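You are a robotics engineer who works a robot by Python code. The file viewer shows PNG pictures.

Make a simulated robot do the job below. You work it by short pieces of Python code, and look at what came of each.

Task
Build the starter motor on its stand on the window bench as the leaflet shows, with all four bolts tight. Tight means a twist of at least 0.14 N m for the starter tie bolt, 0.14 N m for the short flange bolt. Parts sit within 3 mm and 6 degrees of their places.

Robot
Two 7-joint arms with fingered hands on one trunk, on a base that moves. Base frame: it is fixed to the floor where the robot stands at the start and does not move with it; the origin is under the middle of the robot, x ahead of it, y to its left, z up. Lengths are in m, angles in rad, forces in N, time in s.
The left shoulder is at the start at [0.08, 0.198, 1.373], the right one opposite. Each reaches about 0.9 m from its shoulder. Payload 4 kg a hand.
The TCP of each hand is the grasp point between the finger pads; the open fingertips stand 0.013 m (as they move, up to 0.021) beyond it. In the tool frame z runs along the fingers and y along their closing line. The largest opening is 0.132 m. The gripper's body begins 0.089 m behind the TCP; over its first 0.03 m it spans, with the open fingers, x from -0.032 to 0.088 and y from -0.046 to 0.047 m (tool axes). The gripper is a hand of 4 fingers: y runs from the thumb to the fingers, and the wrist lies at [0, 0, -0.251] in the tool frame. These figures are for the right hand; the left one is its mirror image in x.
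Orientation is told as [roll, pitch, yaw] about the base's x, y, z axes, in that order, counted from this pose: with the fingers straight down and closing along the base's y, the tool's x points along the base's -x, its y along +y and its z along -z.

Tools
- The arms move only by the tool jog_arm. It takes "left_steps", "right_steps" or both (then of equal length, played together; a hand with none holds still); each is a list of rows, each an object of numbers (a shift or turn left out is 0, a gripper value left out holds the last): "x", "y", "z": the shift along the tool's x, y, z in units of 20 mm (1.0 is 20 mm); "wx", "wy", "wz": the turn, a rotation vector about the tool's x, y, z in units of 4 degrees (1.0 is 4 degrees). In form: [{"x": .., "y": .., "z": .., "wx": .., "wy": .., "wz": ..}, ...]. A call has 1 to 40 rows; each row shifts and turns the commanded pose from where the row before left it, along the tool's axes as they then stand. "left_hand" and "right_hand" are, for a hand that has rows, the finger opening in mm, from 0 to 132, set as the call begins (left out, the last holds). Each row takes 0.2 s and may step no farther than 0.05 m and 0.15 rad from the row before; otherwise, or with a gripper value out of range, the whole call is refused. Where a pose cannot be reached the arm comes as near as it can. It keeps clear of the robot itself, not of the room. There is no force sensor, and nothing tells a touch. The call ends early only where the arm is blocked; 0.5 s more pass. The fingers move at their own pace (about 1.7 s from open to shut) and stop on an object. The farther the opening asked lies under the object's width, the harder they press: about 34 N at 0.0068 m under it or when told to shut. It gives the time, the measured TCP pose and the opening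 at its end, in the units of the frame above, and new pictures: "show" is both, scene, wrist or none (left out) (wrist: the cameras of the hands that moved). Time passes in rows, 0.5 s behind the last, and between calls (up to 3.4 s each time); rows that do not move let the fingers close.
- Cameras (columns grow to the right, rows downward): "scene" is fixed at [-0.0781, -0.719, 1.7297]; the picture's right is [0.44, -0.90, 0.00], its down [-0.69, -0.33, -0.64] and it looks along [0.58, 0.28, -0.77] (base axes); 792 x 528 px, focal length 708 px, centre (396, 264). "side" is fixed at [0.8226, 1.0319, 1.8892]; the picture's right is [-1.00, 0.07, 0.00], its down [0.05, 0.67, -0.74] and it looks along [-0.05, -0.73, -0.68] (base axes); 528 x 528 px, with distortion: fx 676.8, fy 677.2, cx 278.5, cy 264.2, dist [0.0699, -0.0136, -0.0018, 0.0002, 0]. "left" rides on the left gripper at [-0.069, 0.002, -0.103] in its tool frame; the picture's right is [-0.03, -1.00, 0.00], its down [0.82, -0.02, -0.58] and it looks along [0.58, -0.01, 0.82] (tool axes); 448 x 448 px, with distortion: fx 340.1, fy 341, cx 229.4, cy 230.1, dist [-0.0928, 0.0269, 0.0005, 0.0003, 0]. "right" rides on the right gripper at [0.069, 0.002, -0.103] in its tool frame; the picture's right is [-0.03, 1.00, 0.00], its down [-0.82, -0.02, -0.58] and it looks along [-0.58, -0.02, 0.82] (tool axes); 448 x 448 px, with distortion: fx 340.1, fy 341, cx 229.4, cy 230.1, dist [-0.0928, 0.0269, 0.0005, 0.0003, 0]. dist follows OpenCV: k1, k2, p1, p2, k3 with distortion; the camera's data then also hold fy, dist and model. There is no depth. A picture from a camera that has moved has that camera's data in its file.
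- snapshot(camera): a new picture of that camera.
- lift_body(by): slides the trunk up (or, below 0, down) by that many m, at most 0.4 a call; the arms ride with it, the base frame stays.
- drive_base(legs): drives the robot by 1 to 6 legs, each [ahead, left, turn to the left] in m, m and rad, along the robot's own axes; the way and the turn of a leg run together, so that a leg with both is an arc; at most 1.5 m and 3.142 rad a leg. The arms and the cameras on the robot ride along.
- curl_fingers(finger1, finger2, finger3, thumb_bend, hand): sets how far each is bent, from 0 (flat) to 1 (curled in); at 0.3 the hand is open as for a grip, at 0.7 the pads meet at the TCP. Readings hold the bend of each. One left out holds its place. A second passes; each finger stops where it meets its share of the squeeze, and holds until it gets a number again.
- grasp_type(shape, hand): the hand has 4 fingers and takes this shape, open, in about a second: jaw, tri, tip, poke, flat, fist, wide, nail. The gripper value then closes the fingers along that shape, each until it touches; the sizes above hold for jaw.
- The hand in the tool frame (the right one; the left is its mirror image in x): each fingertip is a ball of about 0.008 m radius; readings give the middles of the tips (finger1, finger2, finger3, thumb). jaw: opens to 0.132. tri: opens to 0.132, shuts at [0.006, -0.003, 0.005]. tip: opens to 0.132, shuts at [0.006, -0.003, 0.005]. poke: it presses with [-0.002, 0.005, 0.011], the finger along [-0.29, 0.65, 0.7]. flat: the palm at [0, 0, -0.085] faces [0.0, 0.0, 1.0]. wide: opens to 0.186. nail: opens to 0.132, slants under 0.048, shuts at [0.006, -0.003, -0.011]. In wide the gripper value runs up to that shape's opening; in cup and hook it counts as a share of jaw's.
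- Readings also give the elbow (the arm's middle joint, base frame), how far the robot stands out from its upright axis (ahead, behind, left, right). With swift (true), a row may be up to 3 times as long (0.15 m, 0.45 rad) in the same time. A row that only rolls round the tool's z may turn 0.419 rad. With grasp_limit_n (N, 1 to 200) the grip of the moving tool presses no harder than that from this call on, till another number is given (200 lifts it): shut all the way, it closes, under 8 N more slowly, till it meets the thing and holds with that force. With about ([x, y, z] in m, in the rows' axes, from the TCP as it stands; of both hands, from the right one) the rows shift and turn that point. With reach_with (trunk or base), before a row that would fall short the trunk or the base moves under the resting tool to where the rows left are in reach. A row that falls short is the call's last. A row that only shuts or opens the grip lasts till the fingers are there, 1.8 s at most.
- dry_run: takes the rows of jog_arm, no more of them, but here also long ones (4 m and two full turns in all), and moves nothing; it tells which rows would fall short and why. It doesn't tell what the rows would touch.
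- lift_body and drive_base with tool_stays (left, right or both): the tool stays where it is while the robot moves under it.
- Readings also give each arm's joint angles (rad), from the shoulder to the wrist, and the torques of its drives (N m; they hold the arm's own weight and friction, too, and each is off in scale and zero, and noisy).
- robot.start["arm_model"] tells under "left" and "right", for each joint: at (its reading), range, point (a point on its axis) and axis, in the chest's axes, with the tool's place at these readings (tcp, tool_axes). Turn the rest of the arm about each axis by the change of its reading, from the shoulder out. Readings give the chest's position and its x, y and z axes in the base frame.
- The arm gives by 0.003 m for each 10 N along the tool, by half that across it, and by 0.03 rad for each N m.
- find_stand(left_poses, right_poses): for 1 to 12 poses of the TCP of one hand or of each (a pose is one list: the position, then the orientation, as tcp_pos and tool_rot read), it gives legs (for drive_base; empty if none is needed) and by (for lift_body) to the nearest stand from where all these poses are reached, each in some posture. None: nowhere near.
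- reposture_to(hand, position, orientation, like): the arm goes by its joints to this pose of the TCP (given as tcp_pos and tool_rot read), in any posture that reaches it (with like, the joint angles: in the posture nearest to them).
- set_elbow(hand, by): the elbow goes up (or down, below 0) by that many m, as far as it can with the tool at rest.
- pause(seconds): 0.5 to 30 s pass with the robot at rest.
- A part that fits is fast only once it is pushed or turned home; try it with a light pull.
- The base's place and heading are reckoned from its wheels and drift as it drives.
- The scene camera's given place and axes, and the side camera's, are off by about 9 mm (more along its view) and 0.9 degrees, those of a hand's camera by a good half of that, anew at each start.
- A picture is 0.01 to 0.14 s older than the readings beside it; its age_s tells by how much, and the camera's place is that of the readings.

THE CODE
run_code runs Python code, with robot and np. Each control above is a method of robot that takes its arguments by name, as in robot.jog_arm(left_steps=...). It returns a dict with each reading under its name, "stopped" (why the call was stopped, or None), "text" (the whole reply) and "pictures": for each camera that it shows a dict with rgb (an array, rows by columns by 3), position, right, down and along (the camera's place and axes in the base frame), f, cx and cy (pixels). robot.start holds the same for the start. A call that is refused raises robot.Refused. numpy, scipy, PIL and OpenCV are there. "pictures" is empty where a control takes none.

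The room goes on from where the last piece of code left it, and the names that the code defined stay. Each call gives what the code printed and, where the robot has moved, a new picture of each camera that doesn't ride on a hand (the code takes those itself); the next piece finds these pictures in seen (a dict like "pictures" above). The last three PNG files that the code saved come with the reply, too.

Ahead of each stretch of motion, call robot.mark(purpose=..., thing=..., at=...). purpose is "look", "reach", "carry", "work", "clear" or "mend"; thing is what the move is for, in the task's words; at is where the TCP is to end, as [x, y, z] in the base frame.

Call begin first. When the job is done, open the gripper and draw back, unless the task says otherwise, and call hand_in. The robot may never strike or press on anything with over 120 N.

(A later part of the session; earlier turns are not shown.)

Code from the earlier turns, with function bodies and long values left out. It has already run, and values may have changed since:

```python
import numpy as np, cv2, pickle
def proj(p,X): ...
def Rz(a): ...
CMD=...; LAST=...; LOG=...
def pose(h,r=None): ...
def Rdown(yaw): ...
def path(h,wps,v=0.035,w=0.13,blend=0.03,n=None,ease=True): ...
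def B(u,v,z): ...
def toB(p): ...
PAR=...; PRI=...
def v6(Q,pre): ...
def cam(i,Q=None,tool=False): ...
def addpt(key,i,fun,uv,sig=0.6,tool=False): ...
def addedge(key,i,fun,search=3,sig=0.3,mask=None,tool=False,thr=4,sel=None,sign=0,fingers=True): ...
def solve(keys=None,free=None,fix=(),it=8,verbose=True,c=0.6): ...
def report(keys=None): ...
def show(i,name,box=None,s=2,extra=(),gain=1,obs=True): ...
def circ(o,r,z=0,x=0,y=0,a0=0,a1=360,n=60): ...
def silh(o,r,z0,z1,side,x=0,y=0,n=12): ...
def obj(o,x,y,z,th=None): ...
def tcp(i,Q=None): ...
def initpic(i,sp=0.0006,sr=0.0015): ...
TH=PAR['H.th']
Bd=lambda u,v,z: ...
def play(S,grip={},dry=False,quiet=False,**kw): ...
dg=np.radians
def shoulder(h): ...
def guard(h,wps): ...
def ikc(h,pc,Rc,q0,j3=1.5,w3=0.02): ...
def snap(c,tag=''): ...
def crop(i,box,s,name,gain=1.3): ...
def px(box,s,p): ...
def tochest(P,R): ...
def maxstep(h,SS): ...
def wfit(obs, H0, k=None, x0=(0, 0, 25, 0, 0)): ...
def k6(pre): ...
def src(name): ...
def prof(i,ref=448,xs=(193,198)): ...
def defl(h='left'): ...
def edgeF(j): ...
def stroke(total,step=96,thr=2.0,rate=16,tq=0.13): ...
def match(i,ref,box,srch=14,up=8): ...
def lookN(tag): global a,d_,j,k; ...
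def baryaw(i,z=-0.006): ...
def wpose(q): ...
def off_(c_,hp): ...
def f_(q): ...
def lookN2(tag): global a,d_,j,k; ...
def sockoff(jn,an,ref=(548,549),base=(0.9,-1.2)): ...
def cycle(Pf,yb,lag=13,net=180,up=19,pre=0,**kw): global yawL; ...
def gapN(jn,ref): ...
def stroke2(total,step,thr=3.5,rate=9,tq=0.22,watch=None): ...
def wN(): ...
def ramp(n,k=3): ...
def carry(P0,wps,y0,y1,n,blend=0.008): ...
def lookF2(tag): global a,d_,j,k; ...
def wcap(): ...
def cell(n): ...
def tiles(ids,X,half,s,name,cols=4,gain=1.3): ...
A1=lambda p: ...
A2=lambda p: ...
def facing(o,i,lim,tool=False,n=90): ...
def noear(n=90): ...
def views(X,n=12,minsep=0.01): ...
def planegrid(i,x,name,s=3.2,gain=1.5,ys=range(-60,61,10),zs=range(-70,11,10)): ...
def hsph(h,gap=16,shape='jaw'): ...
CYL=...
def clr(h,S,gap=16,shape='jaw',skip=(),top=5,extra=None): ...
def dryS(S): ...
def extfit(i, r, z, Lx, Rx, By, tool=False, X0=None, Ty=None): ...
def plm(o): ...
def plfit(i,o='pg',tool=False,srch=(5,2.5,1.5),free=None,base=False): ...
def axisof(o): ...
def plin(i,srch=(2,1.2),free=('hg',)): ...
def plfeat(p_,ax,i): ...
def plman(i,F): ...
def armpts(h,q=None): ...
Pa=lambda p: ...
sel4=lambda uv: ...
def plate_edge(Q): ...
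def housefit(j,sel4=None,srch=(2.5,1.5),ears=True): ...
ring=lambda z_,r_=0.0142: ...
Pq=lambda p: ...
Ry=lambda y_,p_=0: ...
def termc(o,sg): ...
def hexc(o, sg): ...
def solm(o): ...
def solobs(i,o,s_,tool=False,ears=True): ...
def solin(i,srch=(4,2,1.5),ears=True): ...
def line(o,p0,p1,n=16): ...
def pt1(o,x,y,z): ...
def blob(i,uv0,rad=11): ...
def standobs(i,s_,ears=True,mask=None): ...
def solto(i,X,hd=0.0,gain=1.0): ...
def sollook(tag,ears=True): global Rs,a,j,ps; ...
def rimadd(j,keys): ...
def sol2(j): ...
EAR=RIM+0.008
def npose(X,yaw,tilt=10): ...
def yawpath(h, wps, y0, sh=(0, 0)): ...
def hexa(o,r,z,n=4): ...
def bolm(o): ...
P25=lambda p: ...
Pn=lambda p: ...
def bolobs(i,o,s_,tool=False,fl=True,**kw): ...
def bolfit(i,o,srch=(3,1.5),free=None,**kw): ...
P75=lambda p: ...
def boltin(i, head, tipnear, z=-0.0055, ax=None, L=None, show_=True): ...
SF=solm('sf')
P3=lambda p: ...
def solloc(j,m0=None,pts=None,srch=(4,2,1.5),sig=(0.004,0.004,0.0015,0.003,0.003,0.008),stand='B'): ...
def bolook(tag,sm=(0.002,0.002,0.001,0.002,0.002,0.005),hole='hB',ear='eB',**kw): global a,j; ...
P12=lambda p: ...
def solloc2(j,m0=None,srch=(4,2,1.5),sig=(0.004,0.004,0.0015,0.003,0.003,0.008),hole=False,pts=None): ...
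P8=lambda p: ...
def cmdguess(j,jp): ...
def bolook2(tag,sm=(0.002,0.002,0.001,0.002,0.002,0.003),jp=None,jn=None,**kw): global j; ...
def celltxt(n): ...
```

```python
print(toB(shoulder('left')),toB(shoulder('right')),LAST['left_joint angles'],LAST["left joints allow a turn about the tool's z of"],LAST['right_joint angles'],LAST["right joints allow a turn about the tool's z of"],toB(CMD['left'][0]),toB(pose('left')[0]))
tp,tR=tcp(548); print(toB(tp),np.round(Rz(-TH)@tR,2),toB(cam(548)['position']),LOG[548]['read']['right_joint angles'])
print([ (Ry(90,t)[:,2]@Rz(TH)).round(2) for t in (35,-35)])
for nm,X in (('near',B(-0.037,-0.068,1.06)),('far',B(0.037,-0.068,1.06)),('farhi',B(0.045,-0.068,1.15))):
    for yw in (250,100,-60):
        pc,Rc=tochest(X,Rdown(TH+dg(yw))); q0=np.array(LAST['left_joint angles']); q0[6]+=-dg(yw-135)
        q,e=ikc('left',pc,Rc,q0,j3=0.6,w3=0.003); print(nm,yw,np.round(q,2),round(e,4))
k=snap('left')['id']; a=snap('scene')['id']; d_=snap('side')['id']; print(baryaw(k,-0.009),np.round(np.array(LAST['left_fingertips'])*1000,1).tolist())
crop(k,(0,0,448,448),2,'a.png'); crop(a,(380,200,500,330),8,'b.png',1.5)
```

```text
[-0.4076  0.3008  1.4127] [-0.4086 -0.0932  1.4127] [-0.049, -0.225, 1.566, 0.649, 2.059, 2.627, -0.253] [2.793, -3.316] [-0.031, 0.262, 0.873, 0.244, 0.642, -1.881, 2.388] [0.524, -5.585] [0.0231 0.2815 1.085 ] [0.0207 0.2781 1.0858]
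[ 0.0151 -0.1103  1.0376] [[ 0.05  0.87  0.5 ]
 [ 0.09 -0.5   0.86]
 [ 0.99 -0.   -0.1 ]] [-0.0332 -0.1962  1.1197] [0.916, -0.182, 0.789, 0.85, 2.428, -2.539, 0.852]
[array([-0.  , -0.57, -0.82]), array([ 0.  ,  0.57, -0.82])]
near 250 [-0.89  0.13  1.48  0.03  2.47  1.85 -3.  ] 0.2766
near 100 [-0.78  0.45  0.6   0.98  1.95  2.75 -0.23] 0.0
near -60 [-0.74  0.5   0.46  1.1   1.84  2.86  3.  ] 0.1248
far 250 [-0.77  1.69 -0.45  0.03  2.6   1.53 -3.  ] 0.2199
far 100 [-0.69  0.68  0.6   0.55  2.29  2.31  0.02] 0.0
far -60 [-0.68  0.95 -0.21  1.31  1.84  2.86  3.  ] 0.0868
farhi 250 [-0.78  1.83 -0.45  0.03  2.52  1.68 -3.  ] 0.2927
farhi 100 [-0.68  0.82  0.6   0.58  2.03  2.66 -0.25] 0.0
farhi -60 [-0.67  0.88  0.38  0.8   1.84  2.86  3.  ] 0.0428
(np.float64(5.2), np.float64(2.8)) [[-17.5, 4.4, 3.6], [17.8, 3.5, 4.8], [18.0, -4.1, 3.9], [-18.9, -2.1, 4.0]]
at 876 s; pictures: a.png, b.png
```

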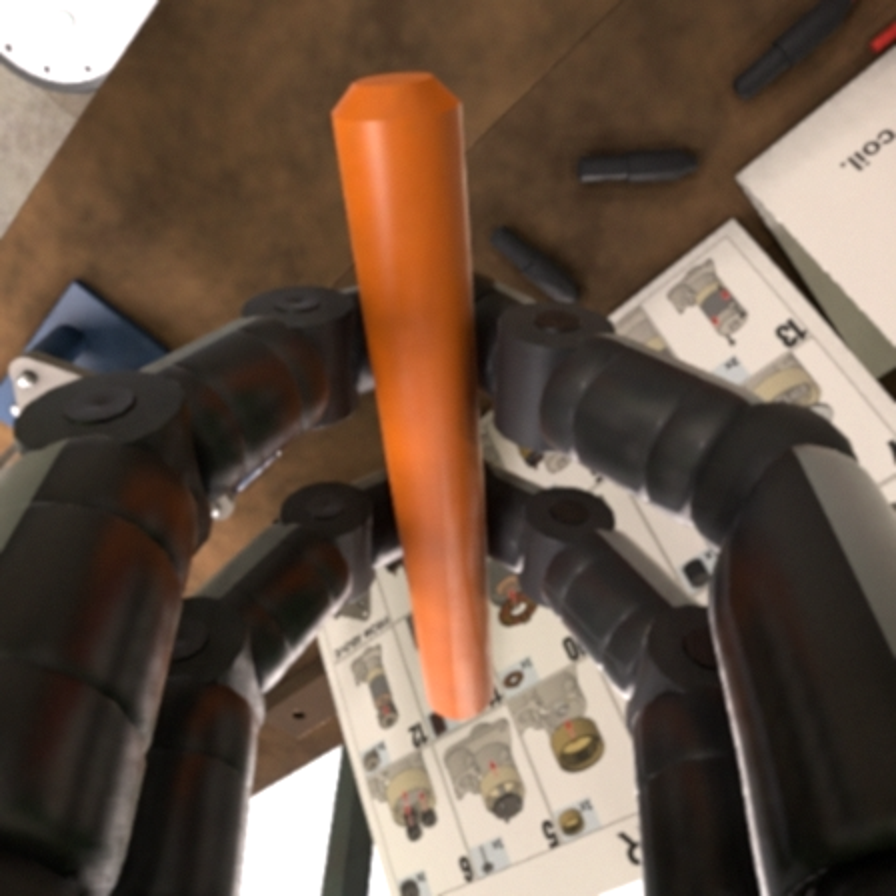

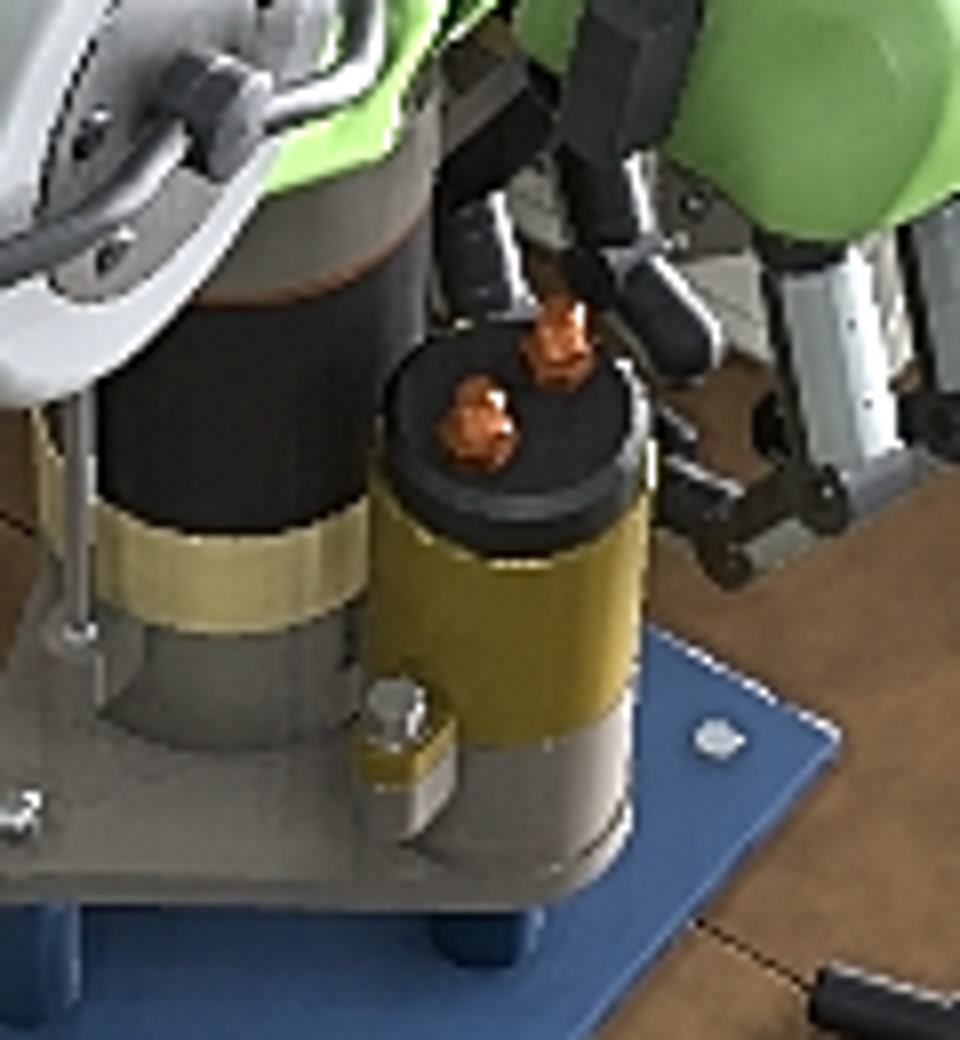

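```python
CAMR=np.array([0.069,0.002,-0.103])
def Robs(az,p,conf='B',roll=0):
    z_=np.array([np.cos(dg(az))*np.cos(dg(p)),np.sin(dg(az))*np.cos(dg(p)),-np.sin(dg(p))]); up=np.array([np.cos(dg(az))*np.sin(dg(p)),np.sin(dg(az))*np.sin(dg(p)),np.cos(dg(p))])
    x_=up if conf=='B' else -up; return Rz(TH)@np.c_[x_,np.cross(z_,x_),z_]@Rz(dg(roll))
def obspose(c,az,p,conf='B',roll=0):
    R_=Robs(az,p,conf,roll); return B(*c)-R_@CAMR,R_
SC=toB(cam(a)['position']); print(SC)
def occl(q,X):
    A_=armpts('right',q); rad=[0.085,0.075,0.075,0.06,0.045,0.045,0.04]; best=9
    T_=SC+(np.array(X)-SC)*np.linspace(0,0.97,200)[:,None]
    for i in range(len(A_)-1):
        for f in np.linspace(0,1,8):
            best=min(best,np.linalg.norm(T_-(A_[i]+(A_[i+1]-A_[i])*f),axis=1).min()-(rad[i]+(rad[i+1]-rad[i])*f))
    return round(best*1000)
qc=np.array(LAST['right_joint angles']); print('now',occl(qc,(-0.037,-0.068,0.885)),occl(qc,(0.037,-0.068,0.95)),'at pick',occl(np.array([0.581,0.213,0.548,0.548,0.344,-1.655,0.967]),(-0.037,-0.068,0.885)),occl(np.array([0.581,0.213,0.548,0.548,0.344,-1.655,0.967]),(0.037,-0.068,0.95)))
for conf,c,az,p in [('B',(0,-0.19,0.99),80,15),('B',(0,-0.19,0.99),80,25),('B',(-0.005,-0.2,0.99),75,20),('A',(0,-0.26,1.0),90,58),('A',(0,-0.25,0.98),80,50)]:
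    P,R_=obspose(c,az,p,conf)
    for j3 in (0.0,0.5,1.1):
        pc,Rc=tochest(P,R_); q0=np.array([0.9,-0.18,0.79,0.85,2.43,-2.54,0.85]) if conf=='B' else np.array([0.4,0,0.7,0.8,0.3,-2.0,-2.2])
        q,e=ikc('right',pc,Rc,q0,j3=j3,w3=0.003)
        print(conf,c,az,p,toB(P).round(3),np.round(q,2),round(e,3),'occl',occl(q,(-0.037,-0.068,0.885)),occl(q,(-0.037,-0.068,0.97)),occl(q,(0.037,-0.068,0.93)),occl(q,(0.037,-0.068,1.0)))
```

```text
[-0.6007 -0.4439  1.73  ]
now 56 31 at pick -21 44
B (0, -0.19, 0.99) 80 15 [ 0.012 -0.109  0.897] [ 0.59  0.74  0.    0.11  1.81 -2.09 -0.09] 0.0 occl -43 -51 -32 -3
B (0, -0.19, 0.99) 80 15 [ 0.012 -0.109  0.897] [ 0.59  0.66  0.05  0.2   1.84 -2.13 -0.01] 0.0 occl -56 -37 -17 12
B (0, -0.19, 0.99) 80 15 [ 0.012 -0.109  0.897] [ 0.59  0.66  0.05  0.2   1.84 -2.13 -0.01] 0.0 occl -56 -37 -17 12
B (0, -0.19, 0.99) 80 25 [ 0.009 -0.126  0.884] [ 0.59  0.48  0.    0.72  1.79 -2.21  0.26] 0.0 occl -17 13 39 63
B (0, -0.19, 0.99) 80 25 [ 0.009 -0.126  0.884] [ 0.59  0.43  0.5   0.06  1.65 -2.02 -0.03] 0.0 occl -59 -29 -14 18
B (0, -0.19, 0.99) 80 25 [ 0.009 -0.126  0.884] [ 0.59  0.44  0.5   0.03  1.65 -2.01 -0.04] 0.0 occl -56 -31 -16 15
B (-0.005, -0.2, 0.99) 75 20 [ 0.012 -0.129  0.89 ] [ 0.63  0.46  0.    0.71  1.86 -2.18  0.25] 0.0 occl -8 21 46 70
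B (-0.005, -0.2, 0.99) 75 20 [ 0.012 -0.129  0.89 ] [ 0.63  0.42  0.48  0.03  1.75 -2.02 -0.04] 0.0 occl -57 -21 -5 25
B (-0.005, -0.2, 0.99) 75 20 [ 0.012 -0.129  0.89 ] [ 0.63  0.42  0.48  0.03  1.75 -2.02 -0.04] 0.0 occl -57 -21 -5 25
A (0, -0.26, 1.0) 90 58 [ 0.002 -0.147  0.949] [ 0.42  0.36  0.    1.5   1.78 -2.77 -2.14] 0.0 occl -26 13 10 39
A (0, -0.26, 1.0) 90 58 [ 0.002 -0.147  0.949] [ 0.42  0.12  0.5   1.17  1.63 -2.61 -2.32] 0.0 occl -35 5 4 33
A (0, -0.26, 1.0) 90 58 [ 0.002 -0.147  0.949] [ 0.42 -0.08  1.1   0.59  1.36 -2.3  -2.65] 0.0 occl -38 -22 -15 15
A (0, -0.25, 0.98) 80 50 [ 0.023 -0.133  0.945] [ 0.45  0.34  0.    1.44  1.68 -2.47 -2.26] 0.0 occl -15 25 25 54
A (0, -0.25, 0.98) 80 50 [ 0.023 -0.133  0.945] [ 0.45  0.11  0.5   1.1   1.59 -2.37 -2.38] 0.0 occl -24 16 17 48
A (0, -0.25, 0.98) 80 50 [ 0.023 -0.133  0.945] [ 0.45 -0.08  1.1   0.5   1.4  -2.12 -2.66] 0.0 occl -45 -15 -3 28
at 876 s; pictures: none, as the robot has not moved
```

```python
tp,tR=pose('left'); W0=np.array([tp+[0,0,0.009-s_] for s_ in (0,0.05,0.1,0.15,0.19)])
for c_ in (a,d_): print(np.round(np.array(proj(cam(c_),W0)),1).tolist())
crop(a,(225,50,325,180),9,'a.png',1.5); crop(d_,(280,140,340,240),11,'b.png',1.5)
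print(toB(cam(d_)['position']))
```

```text
[[272.1, 70.6], [276.5, 97.5], [280.6, 122.7], [284.5, 146.2], [287.4, 164.0]]
[[306.6, 160.9], [305.9, 180.8], [305.3, 199.6], [304.7, 217.6], [304.2, 231.5]]
[-0.074   1.4587  1.8892]
at 876 s; pictures: a.png, b.png
```

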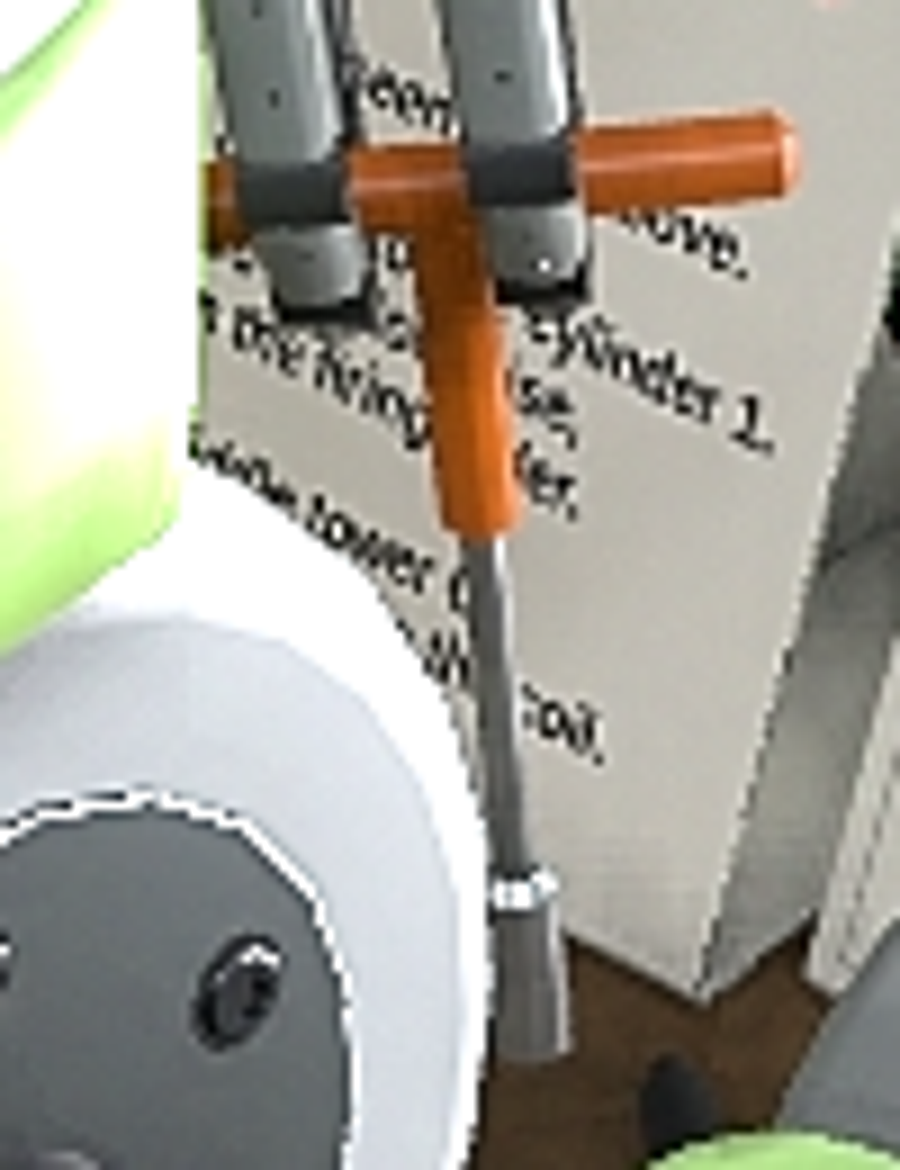

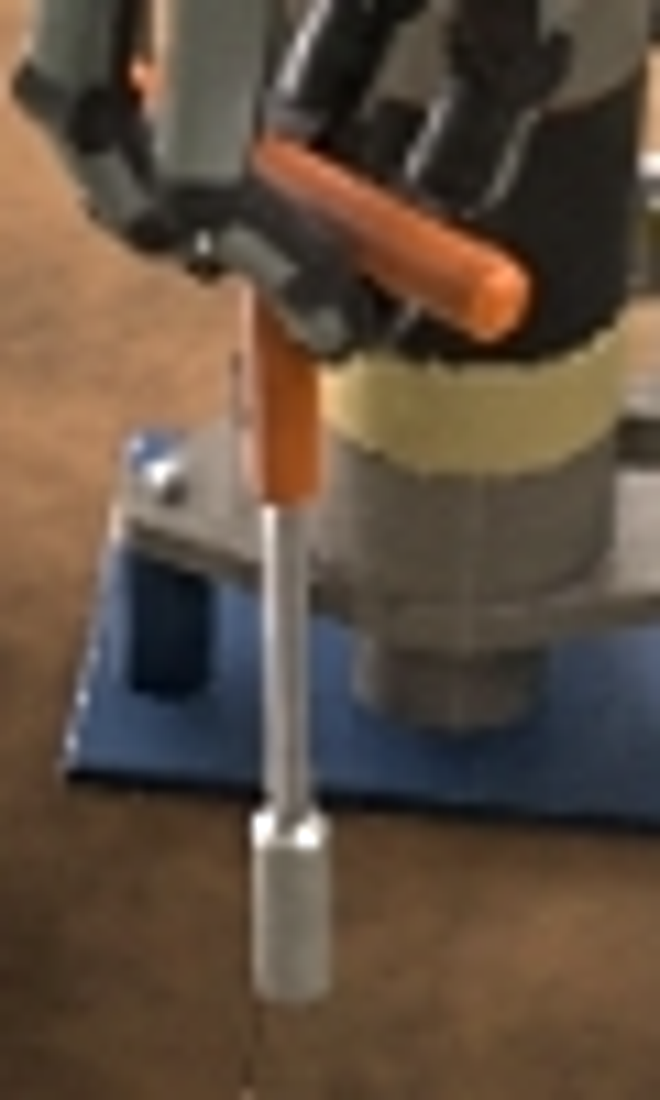

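```python
Pa=lambda p:px((225,50),9,p); Pd=lambda p:px((280,140),11,p)
Hh=tp+[0,0,-0.181]
obs=[(cam(a),np.array(proj(cam(a),Hh)).ravel(),[(0.0,Pa((533,1035)),True),(0.040,Pa((523,887)),True),(0.124,Pa((481,520)),False),(0.17,Pa((455,260)),False)],1.0),
(cam(d_),np.array(proj(cam(d_),Hh)).ravel(),[(0.0,Pd((293,980)),True),(0.040,Pd((291,828)),True),(0.124,Pd((284,485)),False),(0.15,Pd((282,370)),False)],1.0)]
x=wfit(obs,Hh,x0=(0,0,0,0,0)); print('top rel',x[:2]+190*np.tan(dg(x[3:5])))
lean=x[3:5]; c_,s_=np.cos(dg(135)),np.sin(dg(135)); print('lean along yaw dir, across',lean@[c_,s_],lean@[-s_,c_])
print(np.round(Rz(-TH)@tR,3))
```

```text
socket rel head [-7.29 -1.97  4.5 ] lean(u,v) deg [3.46 0.53] sd [0.4  0.46 0.4  0.24 0.32] res [ 1.34  0.24  0.28 -2.   -0.44  0.03  1.42  1.06  1.03  1.04 -0.36 -0.11]
top rel [ 4.1962 -0.2228]
lean along yaw dir, across -2.0735245359112344 -2.8170077521225063
[[ 0.703 -0.711  0.001]
 [-0.711 -0.703 -0.004]
 [ 0.003  0.002 -1.   ]]
at 876 s; pictures: none, as the robot has not moved
```

```python
CYL['bf']=(0.037,-0.068,0.0067,0.87,0.882)
PO,RO=obspose((-0.005,-0.195,0.99),75,22); OFFR=pose('right')[0]-CMD['right'][0]; POc=PO-np.array([-0.004,-0.002,-0.006])
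P0,R_=CMD['right']; N_=36
SR=path('right',[(P0+Bd(2,0,14),Ry(-191,-10)),(P0+Bd(18,-15,25),Ry(-188,-10)),(P0+Bd(15,-95,32),Ry(-160,5)),(POc+Bd(5,-45,10),Ry(-112,58)),(POc,RO)],v=0.035,w=0.135,blend=0.012,n=30)
SR=SR+[SR[-1]]*(N_-len(SR))
PL0=CMD['left'][0].copy(); PLh=B(-0.058,-0.062,1.074)
SL=carry(PL0,[B(-0.033,0.143,1.083),B(-0.088,0.043,1.079),B(-0.086,-0.03,1.076),PLh],135,249,N_,blend=0.04)
print(maxstep('right',SR),maxstep('left',SL))
clr('right',[(P+OFFR,R_) for P,R_ in SR],gap=14,shape='nail'); guard('right',SR[::4])
WRS2=np.array([[0,0,z_,0.02] for z_ in np.linspace(0.02,0.175,12)])
clr('left',SL,gap=0,extra=WRS2); guard('left',SL[::4]); r=dryS({'left':SL,'right':SR})
print([(np.round(toB(l[0])[:2],2).tolist(),np.round(toB(r_[0]-r_[1][:,2]*0.251),2).tolist()) for l,r_ in zip(SL[::4],SR[::4])])
```

```text
[np.float64(0.014148414019829473), np.float64(0.09738922068607689)] [np.float64(0.014047287927090873), np.float64(0.06029319234162282)]
right clear: [('sol', 0.6, 0, [-18, 15, -11]), ('bf', 0.6, 0, [-18, 15, -11]), ('tieF', 3.8, 0, [-18, -53, -43]), ('yoke', 4.2, 0, [-18, -53, -43]), ('hsF', 9.6, 0, [-18, 15, -11])]
guard (r,dz,margin) [(0.465, -0.533, 0.168), (0.481, -0.511, 0.169), (0.482, -0.506, 0.174), (0.477, -0.504, 0.169), (0.461, -0.506, 0.154), (0.446, -0.508, 0.139), (0.432, -0.512, 0.127), (0.425, -0.519, 0.122), (0.424, -0.519, 0.122)]
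left clear: [('bn', 3.1, 35, [0, 0, 175]), ('earN', 11.1, 25, [0, 0, 105]), ('sol', 11.3, 35, [0, 0, 147]), ('hsN', 12.1, 35, [0, 0, 175]), ('tieN', 16.6, 25, [0, 0, 119])]
guard (r,dz,margin) [(0.431, -0.328, 0.043), (0.425, -0.328, 0.037), (0.414, -0.329, 0.027), (0.407, -0.329, 0.02), (0.404, -0.331, 0.019), (0.406, -0.333, 0.019), (0.427, -0.335, 0.024), (0.466, -0.337, 0.049), (0.495, -0.338, 0.088)]
every row is in reach
[([0.02, 0.28], [0.1, -0.08, 1.13]), ([0.02, 0.26], [0.11, -0.09, 1.15]), ([-0.0, 0.22], [0.08, -0.13, 1.16]), ([-0.02, 0.17], [0.02, -0.2, 1.15]), ([-0.05, 0.12], [-0.03, -0.26, 1.12]), ([-0.07, 0.07], [-0.06, -0.33, 1.08]), ([-0.09, 0.02], [-0.06, -0.36, 1.03]), ([-0.08, -0.03], [-0.05, -0.35, 0.99]), ([-0.06, -0.06], [-0.05, -0.35, 0.99])]
at 876 s; pictures: scene, side
```

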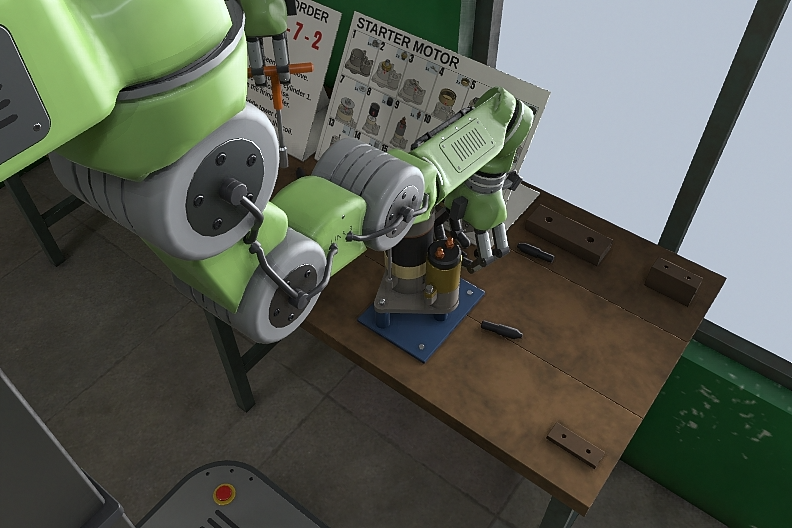

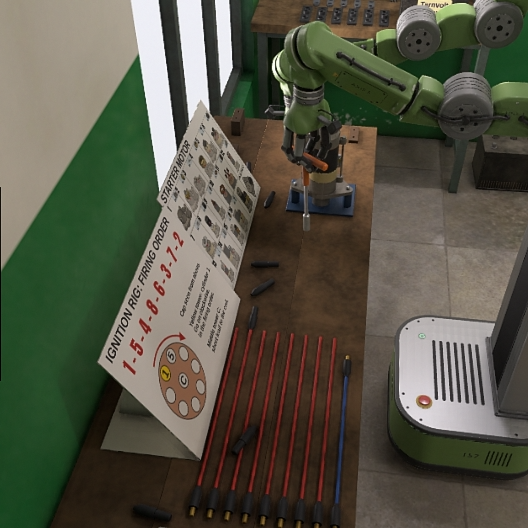

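```python
robot.mark(purpose='carry',thing='socket wrench to the near short flange bolt',at=B(-0.037,-0.068,1.064).tolist())
r=play({'left':SL,'right':SR}); yawL=249
print(LAST['left_joint angles'],LAST['right_joint angles'],LAST["left joints allow a turn about the tool's z of"])
k=snap('left','s0')['id']; j=snap('right','s0')['id']; a=snap('scene','s0')['id']; d_=snap('side','s0')['id']; initpic(j)
print(baryaw(k,-0.009),np.round(np.array(LAST['left_fingertips'])*1000,1).tolist())
show(j,'a.png',(0,0,448,448),3,extra=[SF[k_] for k_ in ('hA','eA','hB','eB','base','top','tA','tB')],gain=1.1,obs=False); crop(a,(370,90,500,330),5,'b.png',1.5); crop(d_,(300,50,400,190),8,'c.png',1.5)
```

```text
left pos [ 0.5251 -0.4627  1.074 ] rpy [ 0.001 -0.006 -2.155] | meas-cmd mm [-6.5 -1.9 -0. ] mrad [ -5.6   2.4 -14.6] w 0.0001 t 884.2
right pos [ 0.5852 -0.5402  0.8875] rpy [-0.02   1.191 -2.056] | meas-cmd mm [-4.9 -3.6 -5.9] mrad [ 7.1  4.7 -1.8] w 0.0131 t 884.2
[-0.812, 0.218, 1.042, 0.738, 2.046, 2.644, 2.475] [0.62, 0.286, 0.463, 0.342, 1.775, -2.084, 0.134] [5.76, -0.698]
(np.float64(4.5), np.float64(2.44)) [[-17.5, 4.4, 3.6], [17.8, 3.5, 4.8], [18.0, -4.1, 3.9], [-18.9, -2.1, 4.0]]
at 884 s; pictures: scene, side, a.png, b.png, c.png
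```

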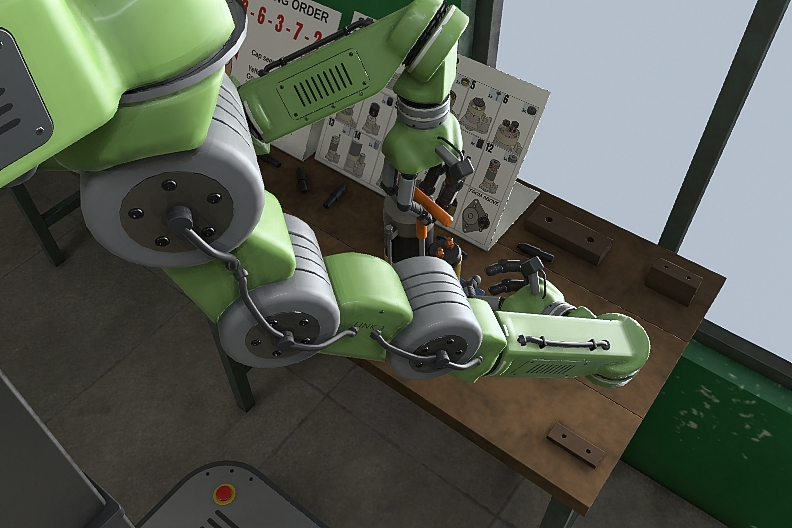

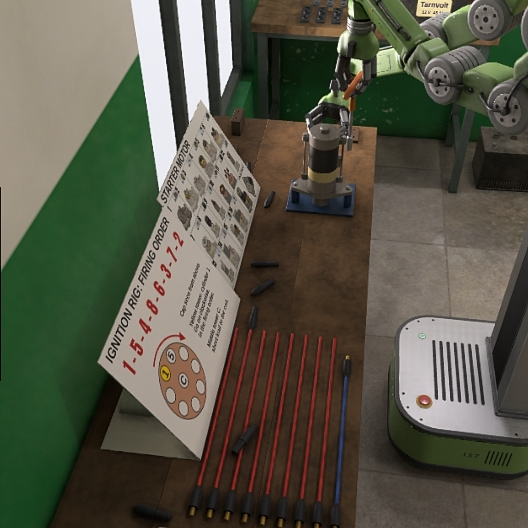

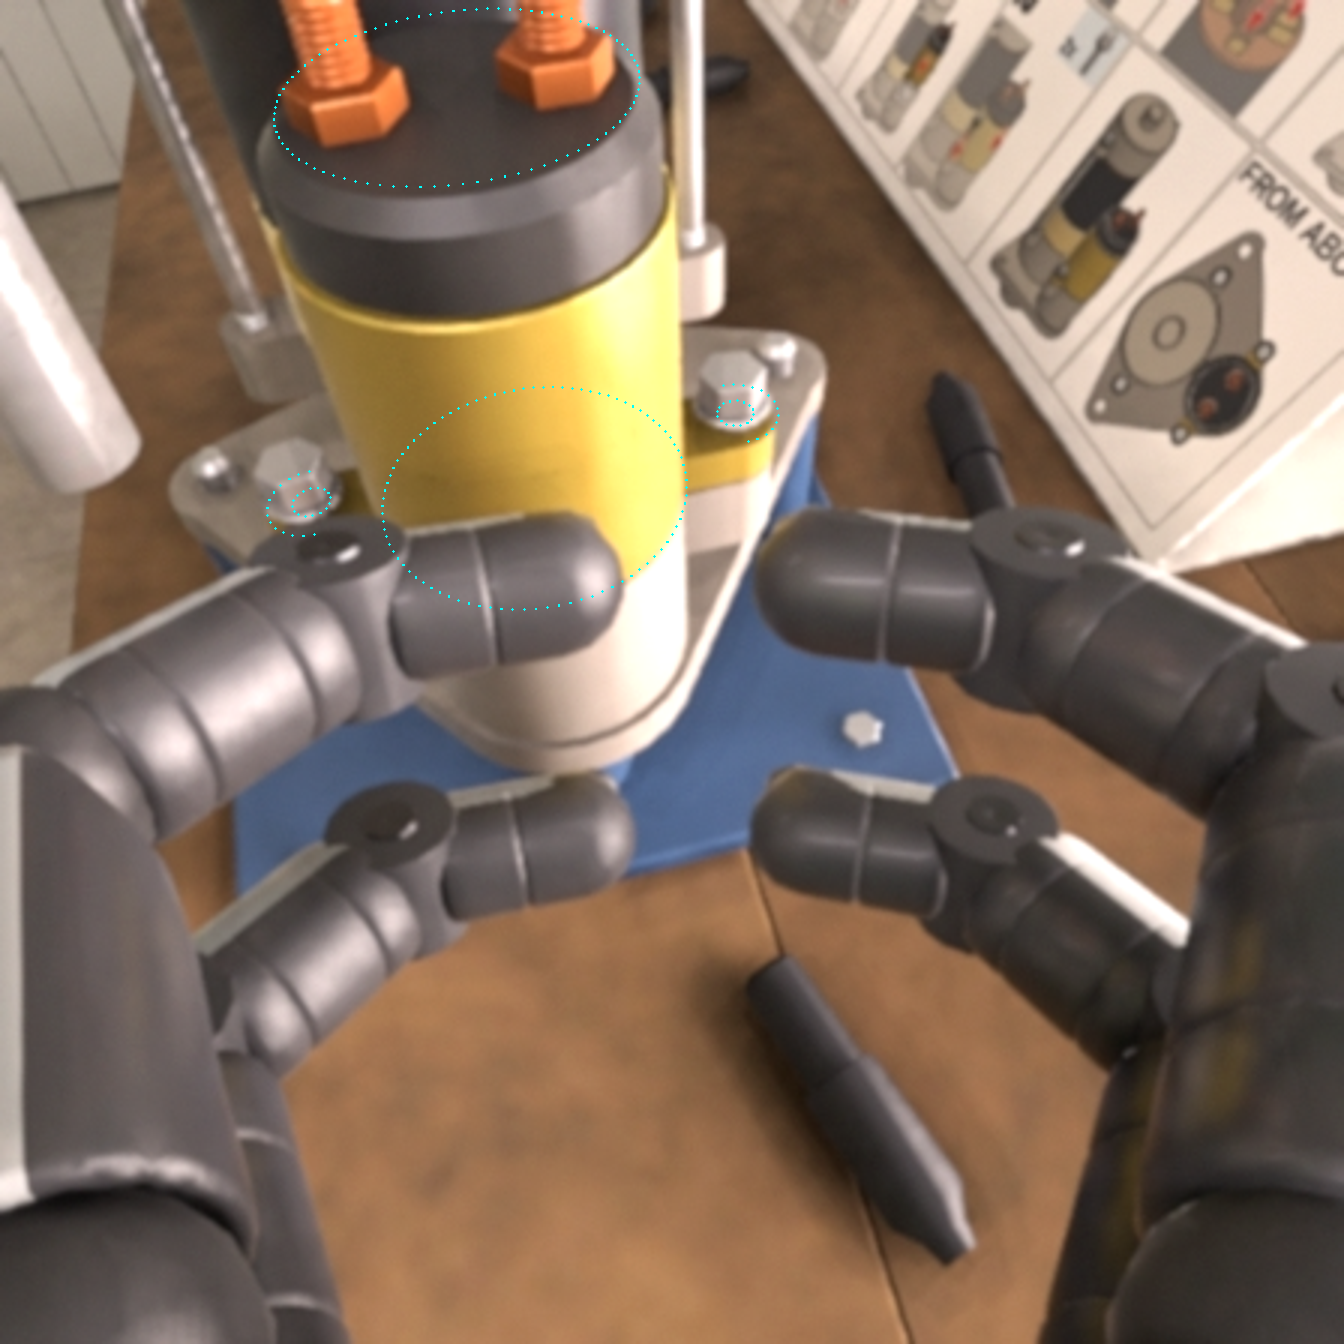

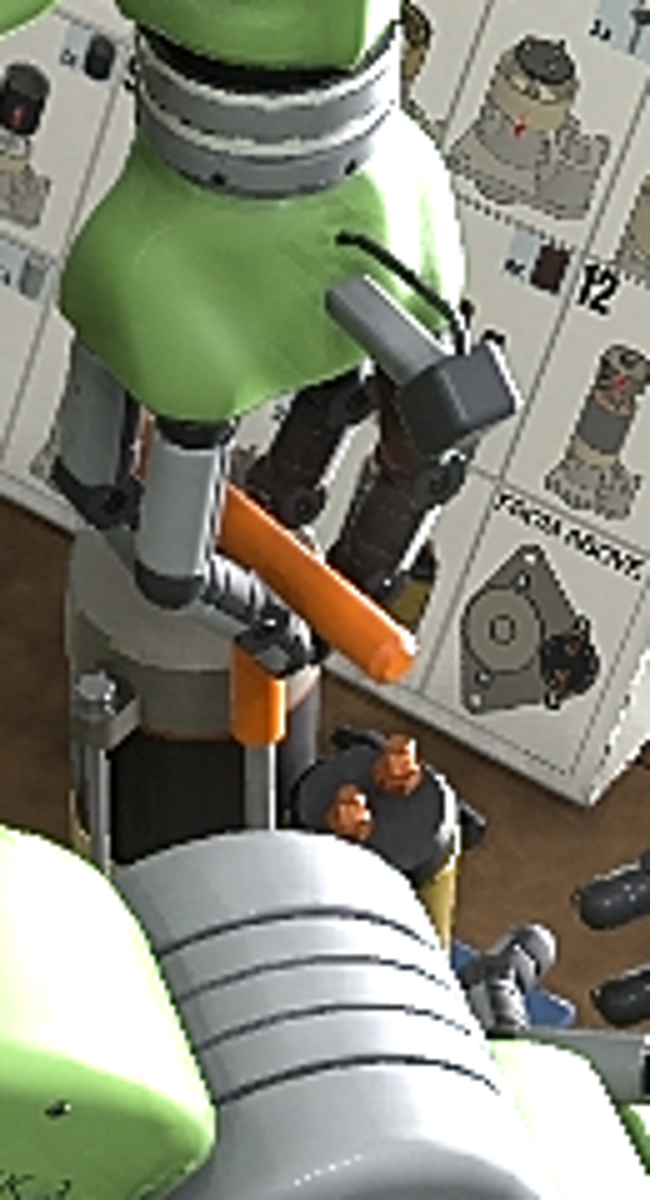

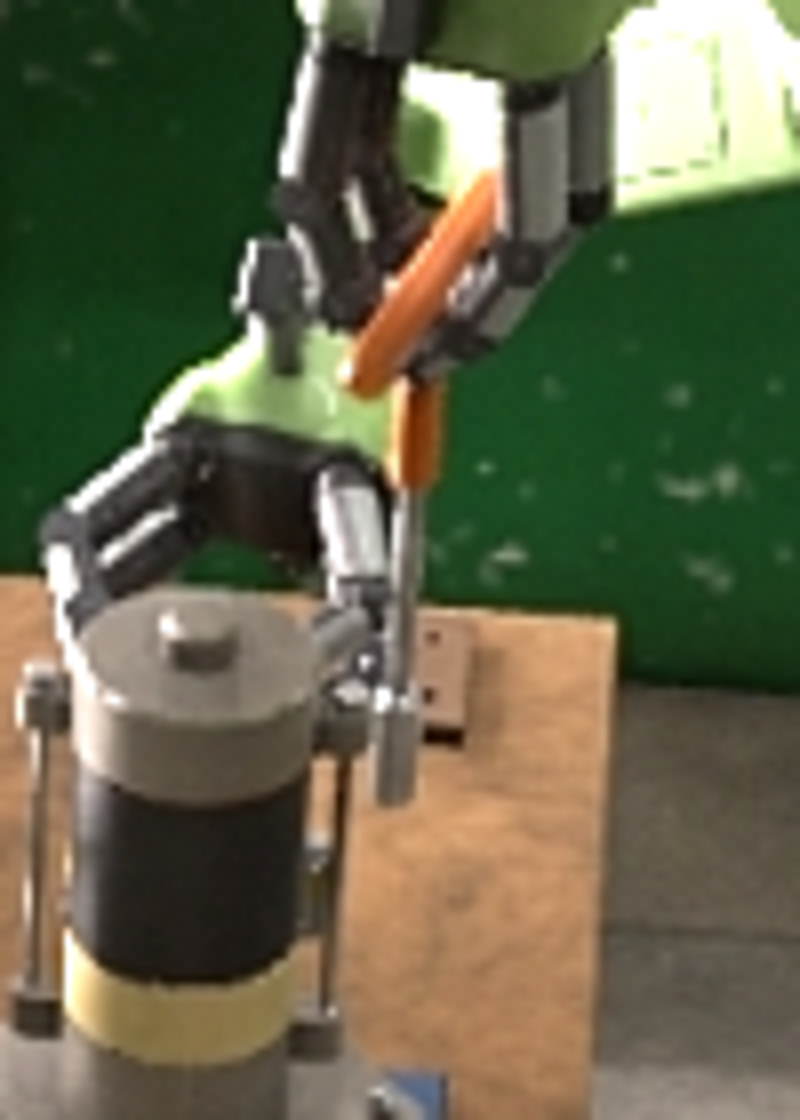

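```python
jO=j; aO=a; dO=d_; kO=k
src('frame'); src('silh'); src('addedge'); src('obj')
for n_,s_ in zip(k6('p%d'%j),(0.004,0.004,0.003,0.006,0.006,0.006)): PRI[n_]=(0,s_); PAR[n_]=0
P3=lambda p:px((0,0),3,p)
addpt('sbA',j,pt1('H','H.sAu','H.sAv','H.sz'),[blob(j,blob(j,P3((862,728))))],sig=0.4)
addpt('bfp',j,pt1('sf',0.037,0,0.0195),[P3((733,369))],sig=2); addpt('bnp',j,pt1('sf',-0.037,0,0.019),[P3((288,458))],sig=2)
solve([('sbA',j),('bfp',j),('bnp',j)],free=['p%d'%j],verbose=False)
for s_ in (5,3,2,1.5):
    keys=[('sbA',j)]
    addedge('sftop',j,SF['top'],search=s_,thr=1,sel=facing('sf',j,70),fingers=False); addedge('sfsh',j,circ('sf',0.0256,0.0674,n=90),search=s_,thr=1,sel=facing('sf',j,60),fingers=False); addedge('sfy1',j,circ('sf',0.026,0.0566,n=90),search=s_,thr=3,sel=facing('sf',j,60),fingers=False)
    keys+=[('sftop',j),('sfsh',j),('sfy1',j)]
    for sd in (1,-1): addedge('sfs%d'%sd,j,silh('sf',0.027,0.004,0.052,sd,n=28),search=s_,thr=2,fingers=False,sel=lambda uv:uv[:,1]<165); keys.append(('sfs%d'%sd,j))
    addedge('eA',j,SF['eA'],search=min(s_,2),thr=2,fingers=False,sel=lambda uv:uv[:,1]>138); keys.append(('eA',j))
    solve(keys,free=['p%d'%j],verbose=False)
report(keys); print(np.round(v6(PAR,'p%d'%j)*1000,1),toB(cam(j)['position']))
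X=B(0.037,-0.0678,EAR+0.012); obj('bf',*X,TH+dg(169))
show(j,'a.png',(70,0,280,190),6,extra=list(bolm('bn').values())[:2]+list(bolm('bf').values())[:2]+[SF['eB']],gain=1.0)
crop(j,(75,135,125,185),20,'b.png',1.1); crop(j,(220,105,270,155),20,'c.png',1.0)
```

```text
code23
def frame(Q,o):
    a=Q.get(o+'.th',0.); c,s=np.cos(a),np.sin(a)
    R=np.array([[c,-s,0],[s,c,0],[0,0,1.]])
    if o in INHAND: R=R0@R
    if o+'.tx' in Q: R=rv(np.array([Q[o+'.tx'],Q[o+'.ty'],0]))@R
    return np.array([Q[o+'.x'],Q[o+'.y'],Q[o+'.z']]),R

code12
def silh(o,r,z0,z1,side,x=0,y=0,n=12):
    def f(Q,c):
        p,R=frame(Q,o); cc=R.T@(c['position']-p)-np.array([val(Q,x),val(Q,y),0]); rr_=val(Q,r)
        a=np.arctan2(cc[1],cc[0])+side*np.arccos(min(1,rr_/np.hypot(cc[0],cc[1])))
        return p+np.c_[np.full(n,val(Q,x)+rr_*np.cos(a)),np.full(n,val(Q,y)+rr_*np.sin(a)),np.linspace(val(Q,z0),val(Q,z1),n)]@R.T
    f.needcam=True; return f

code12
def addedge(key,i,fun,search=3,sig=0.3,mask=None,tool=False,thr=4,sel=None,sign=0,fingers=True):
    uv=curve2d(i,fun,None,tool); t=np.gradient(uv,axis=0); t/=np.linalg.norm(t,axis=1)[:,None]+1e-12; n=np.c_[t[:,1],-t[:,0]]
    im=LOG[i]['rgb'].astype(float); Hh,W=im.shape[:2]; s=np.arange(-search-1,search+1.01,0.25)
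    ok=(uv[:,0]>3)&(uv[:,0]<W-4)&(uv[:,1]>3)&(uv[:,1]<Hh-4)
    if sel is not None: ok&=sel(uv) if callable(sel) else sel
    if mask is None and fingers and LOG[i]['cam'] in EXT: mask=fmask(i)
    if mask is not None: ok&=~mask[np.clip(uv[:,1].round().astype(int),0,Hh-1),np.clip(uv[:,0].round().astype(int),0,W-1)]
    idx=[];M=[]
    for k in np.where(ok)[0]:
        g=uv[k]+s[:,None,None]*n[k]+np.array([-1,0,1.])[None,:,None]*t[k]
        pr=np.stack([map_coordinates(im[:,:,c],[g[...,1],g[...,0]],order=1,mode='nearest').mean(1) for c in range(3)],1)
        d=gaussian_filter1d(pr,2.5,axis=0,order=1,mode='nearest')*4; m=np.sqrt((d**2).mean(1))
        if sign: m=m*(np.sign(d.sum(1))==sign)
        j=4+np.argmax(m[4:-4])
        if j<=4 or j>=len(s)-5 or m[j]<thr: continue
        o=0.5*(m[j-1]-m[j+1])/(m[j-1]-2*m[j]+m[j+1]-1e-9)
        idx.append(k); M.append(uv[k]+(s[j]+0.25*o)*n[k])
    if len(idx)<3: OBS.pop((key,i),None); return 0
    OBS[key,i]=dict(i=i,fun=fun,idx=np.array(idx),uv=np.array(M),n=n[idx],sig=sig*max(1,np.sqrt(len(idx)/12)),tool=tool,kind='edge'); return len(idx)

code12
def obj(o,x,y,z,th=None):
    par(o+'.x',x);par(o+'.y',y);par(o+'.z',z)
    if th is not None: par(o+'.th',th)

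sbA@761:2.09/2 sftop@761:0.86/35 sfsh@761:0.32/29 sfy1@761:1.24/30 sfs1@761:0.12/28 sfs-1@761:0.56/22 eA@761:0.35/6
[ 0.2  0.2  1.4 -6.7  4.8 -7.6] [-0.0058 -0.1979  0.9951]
at 884 s; pictures: a.png, b.png, c.png
```

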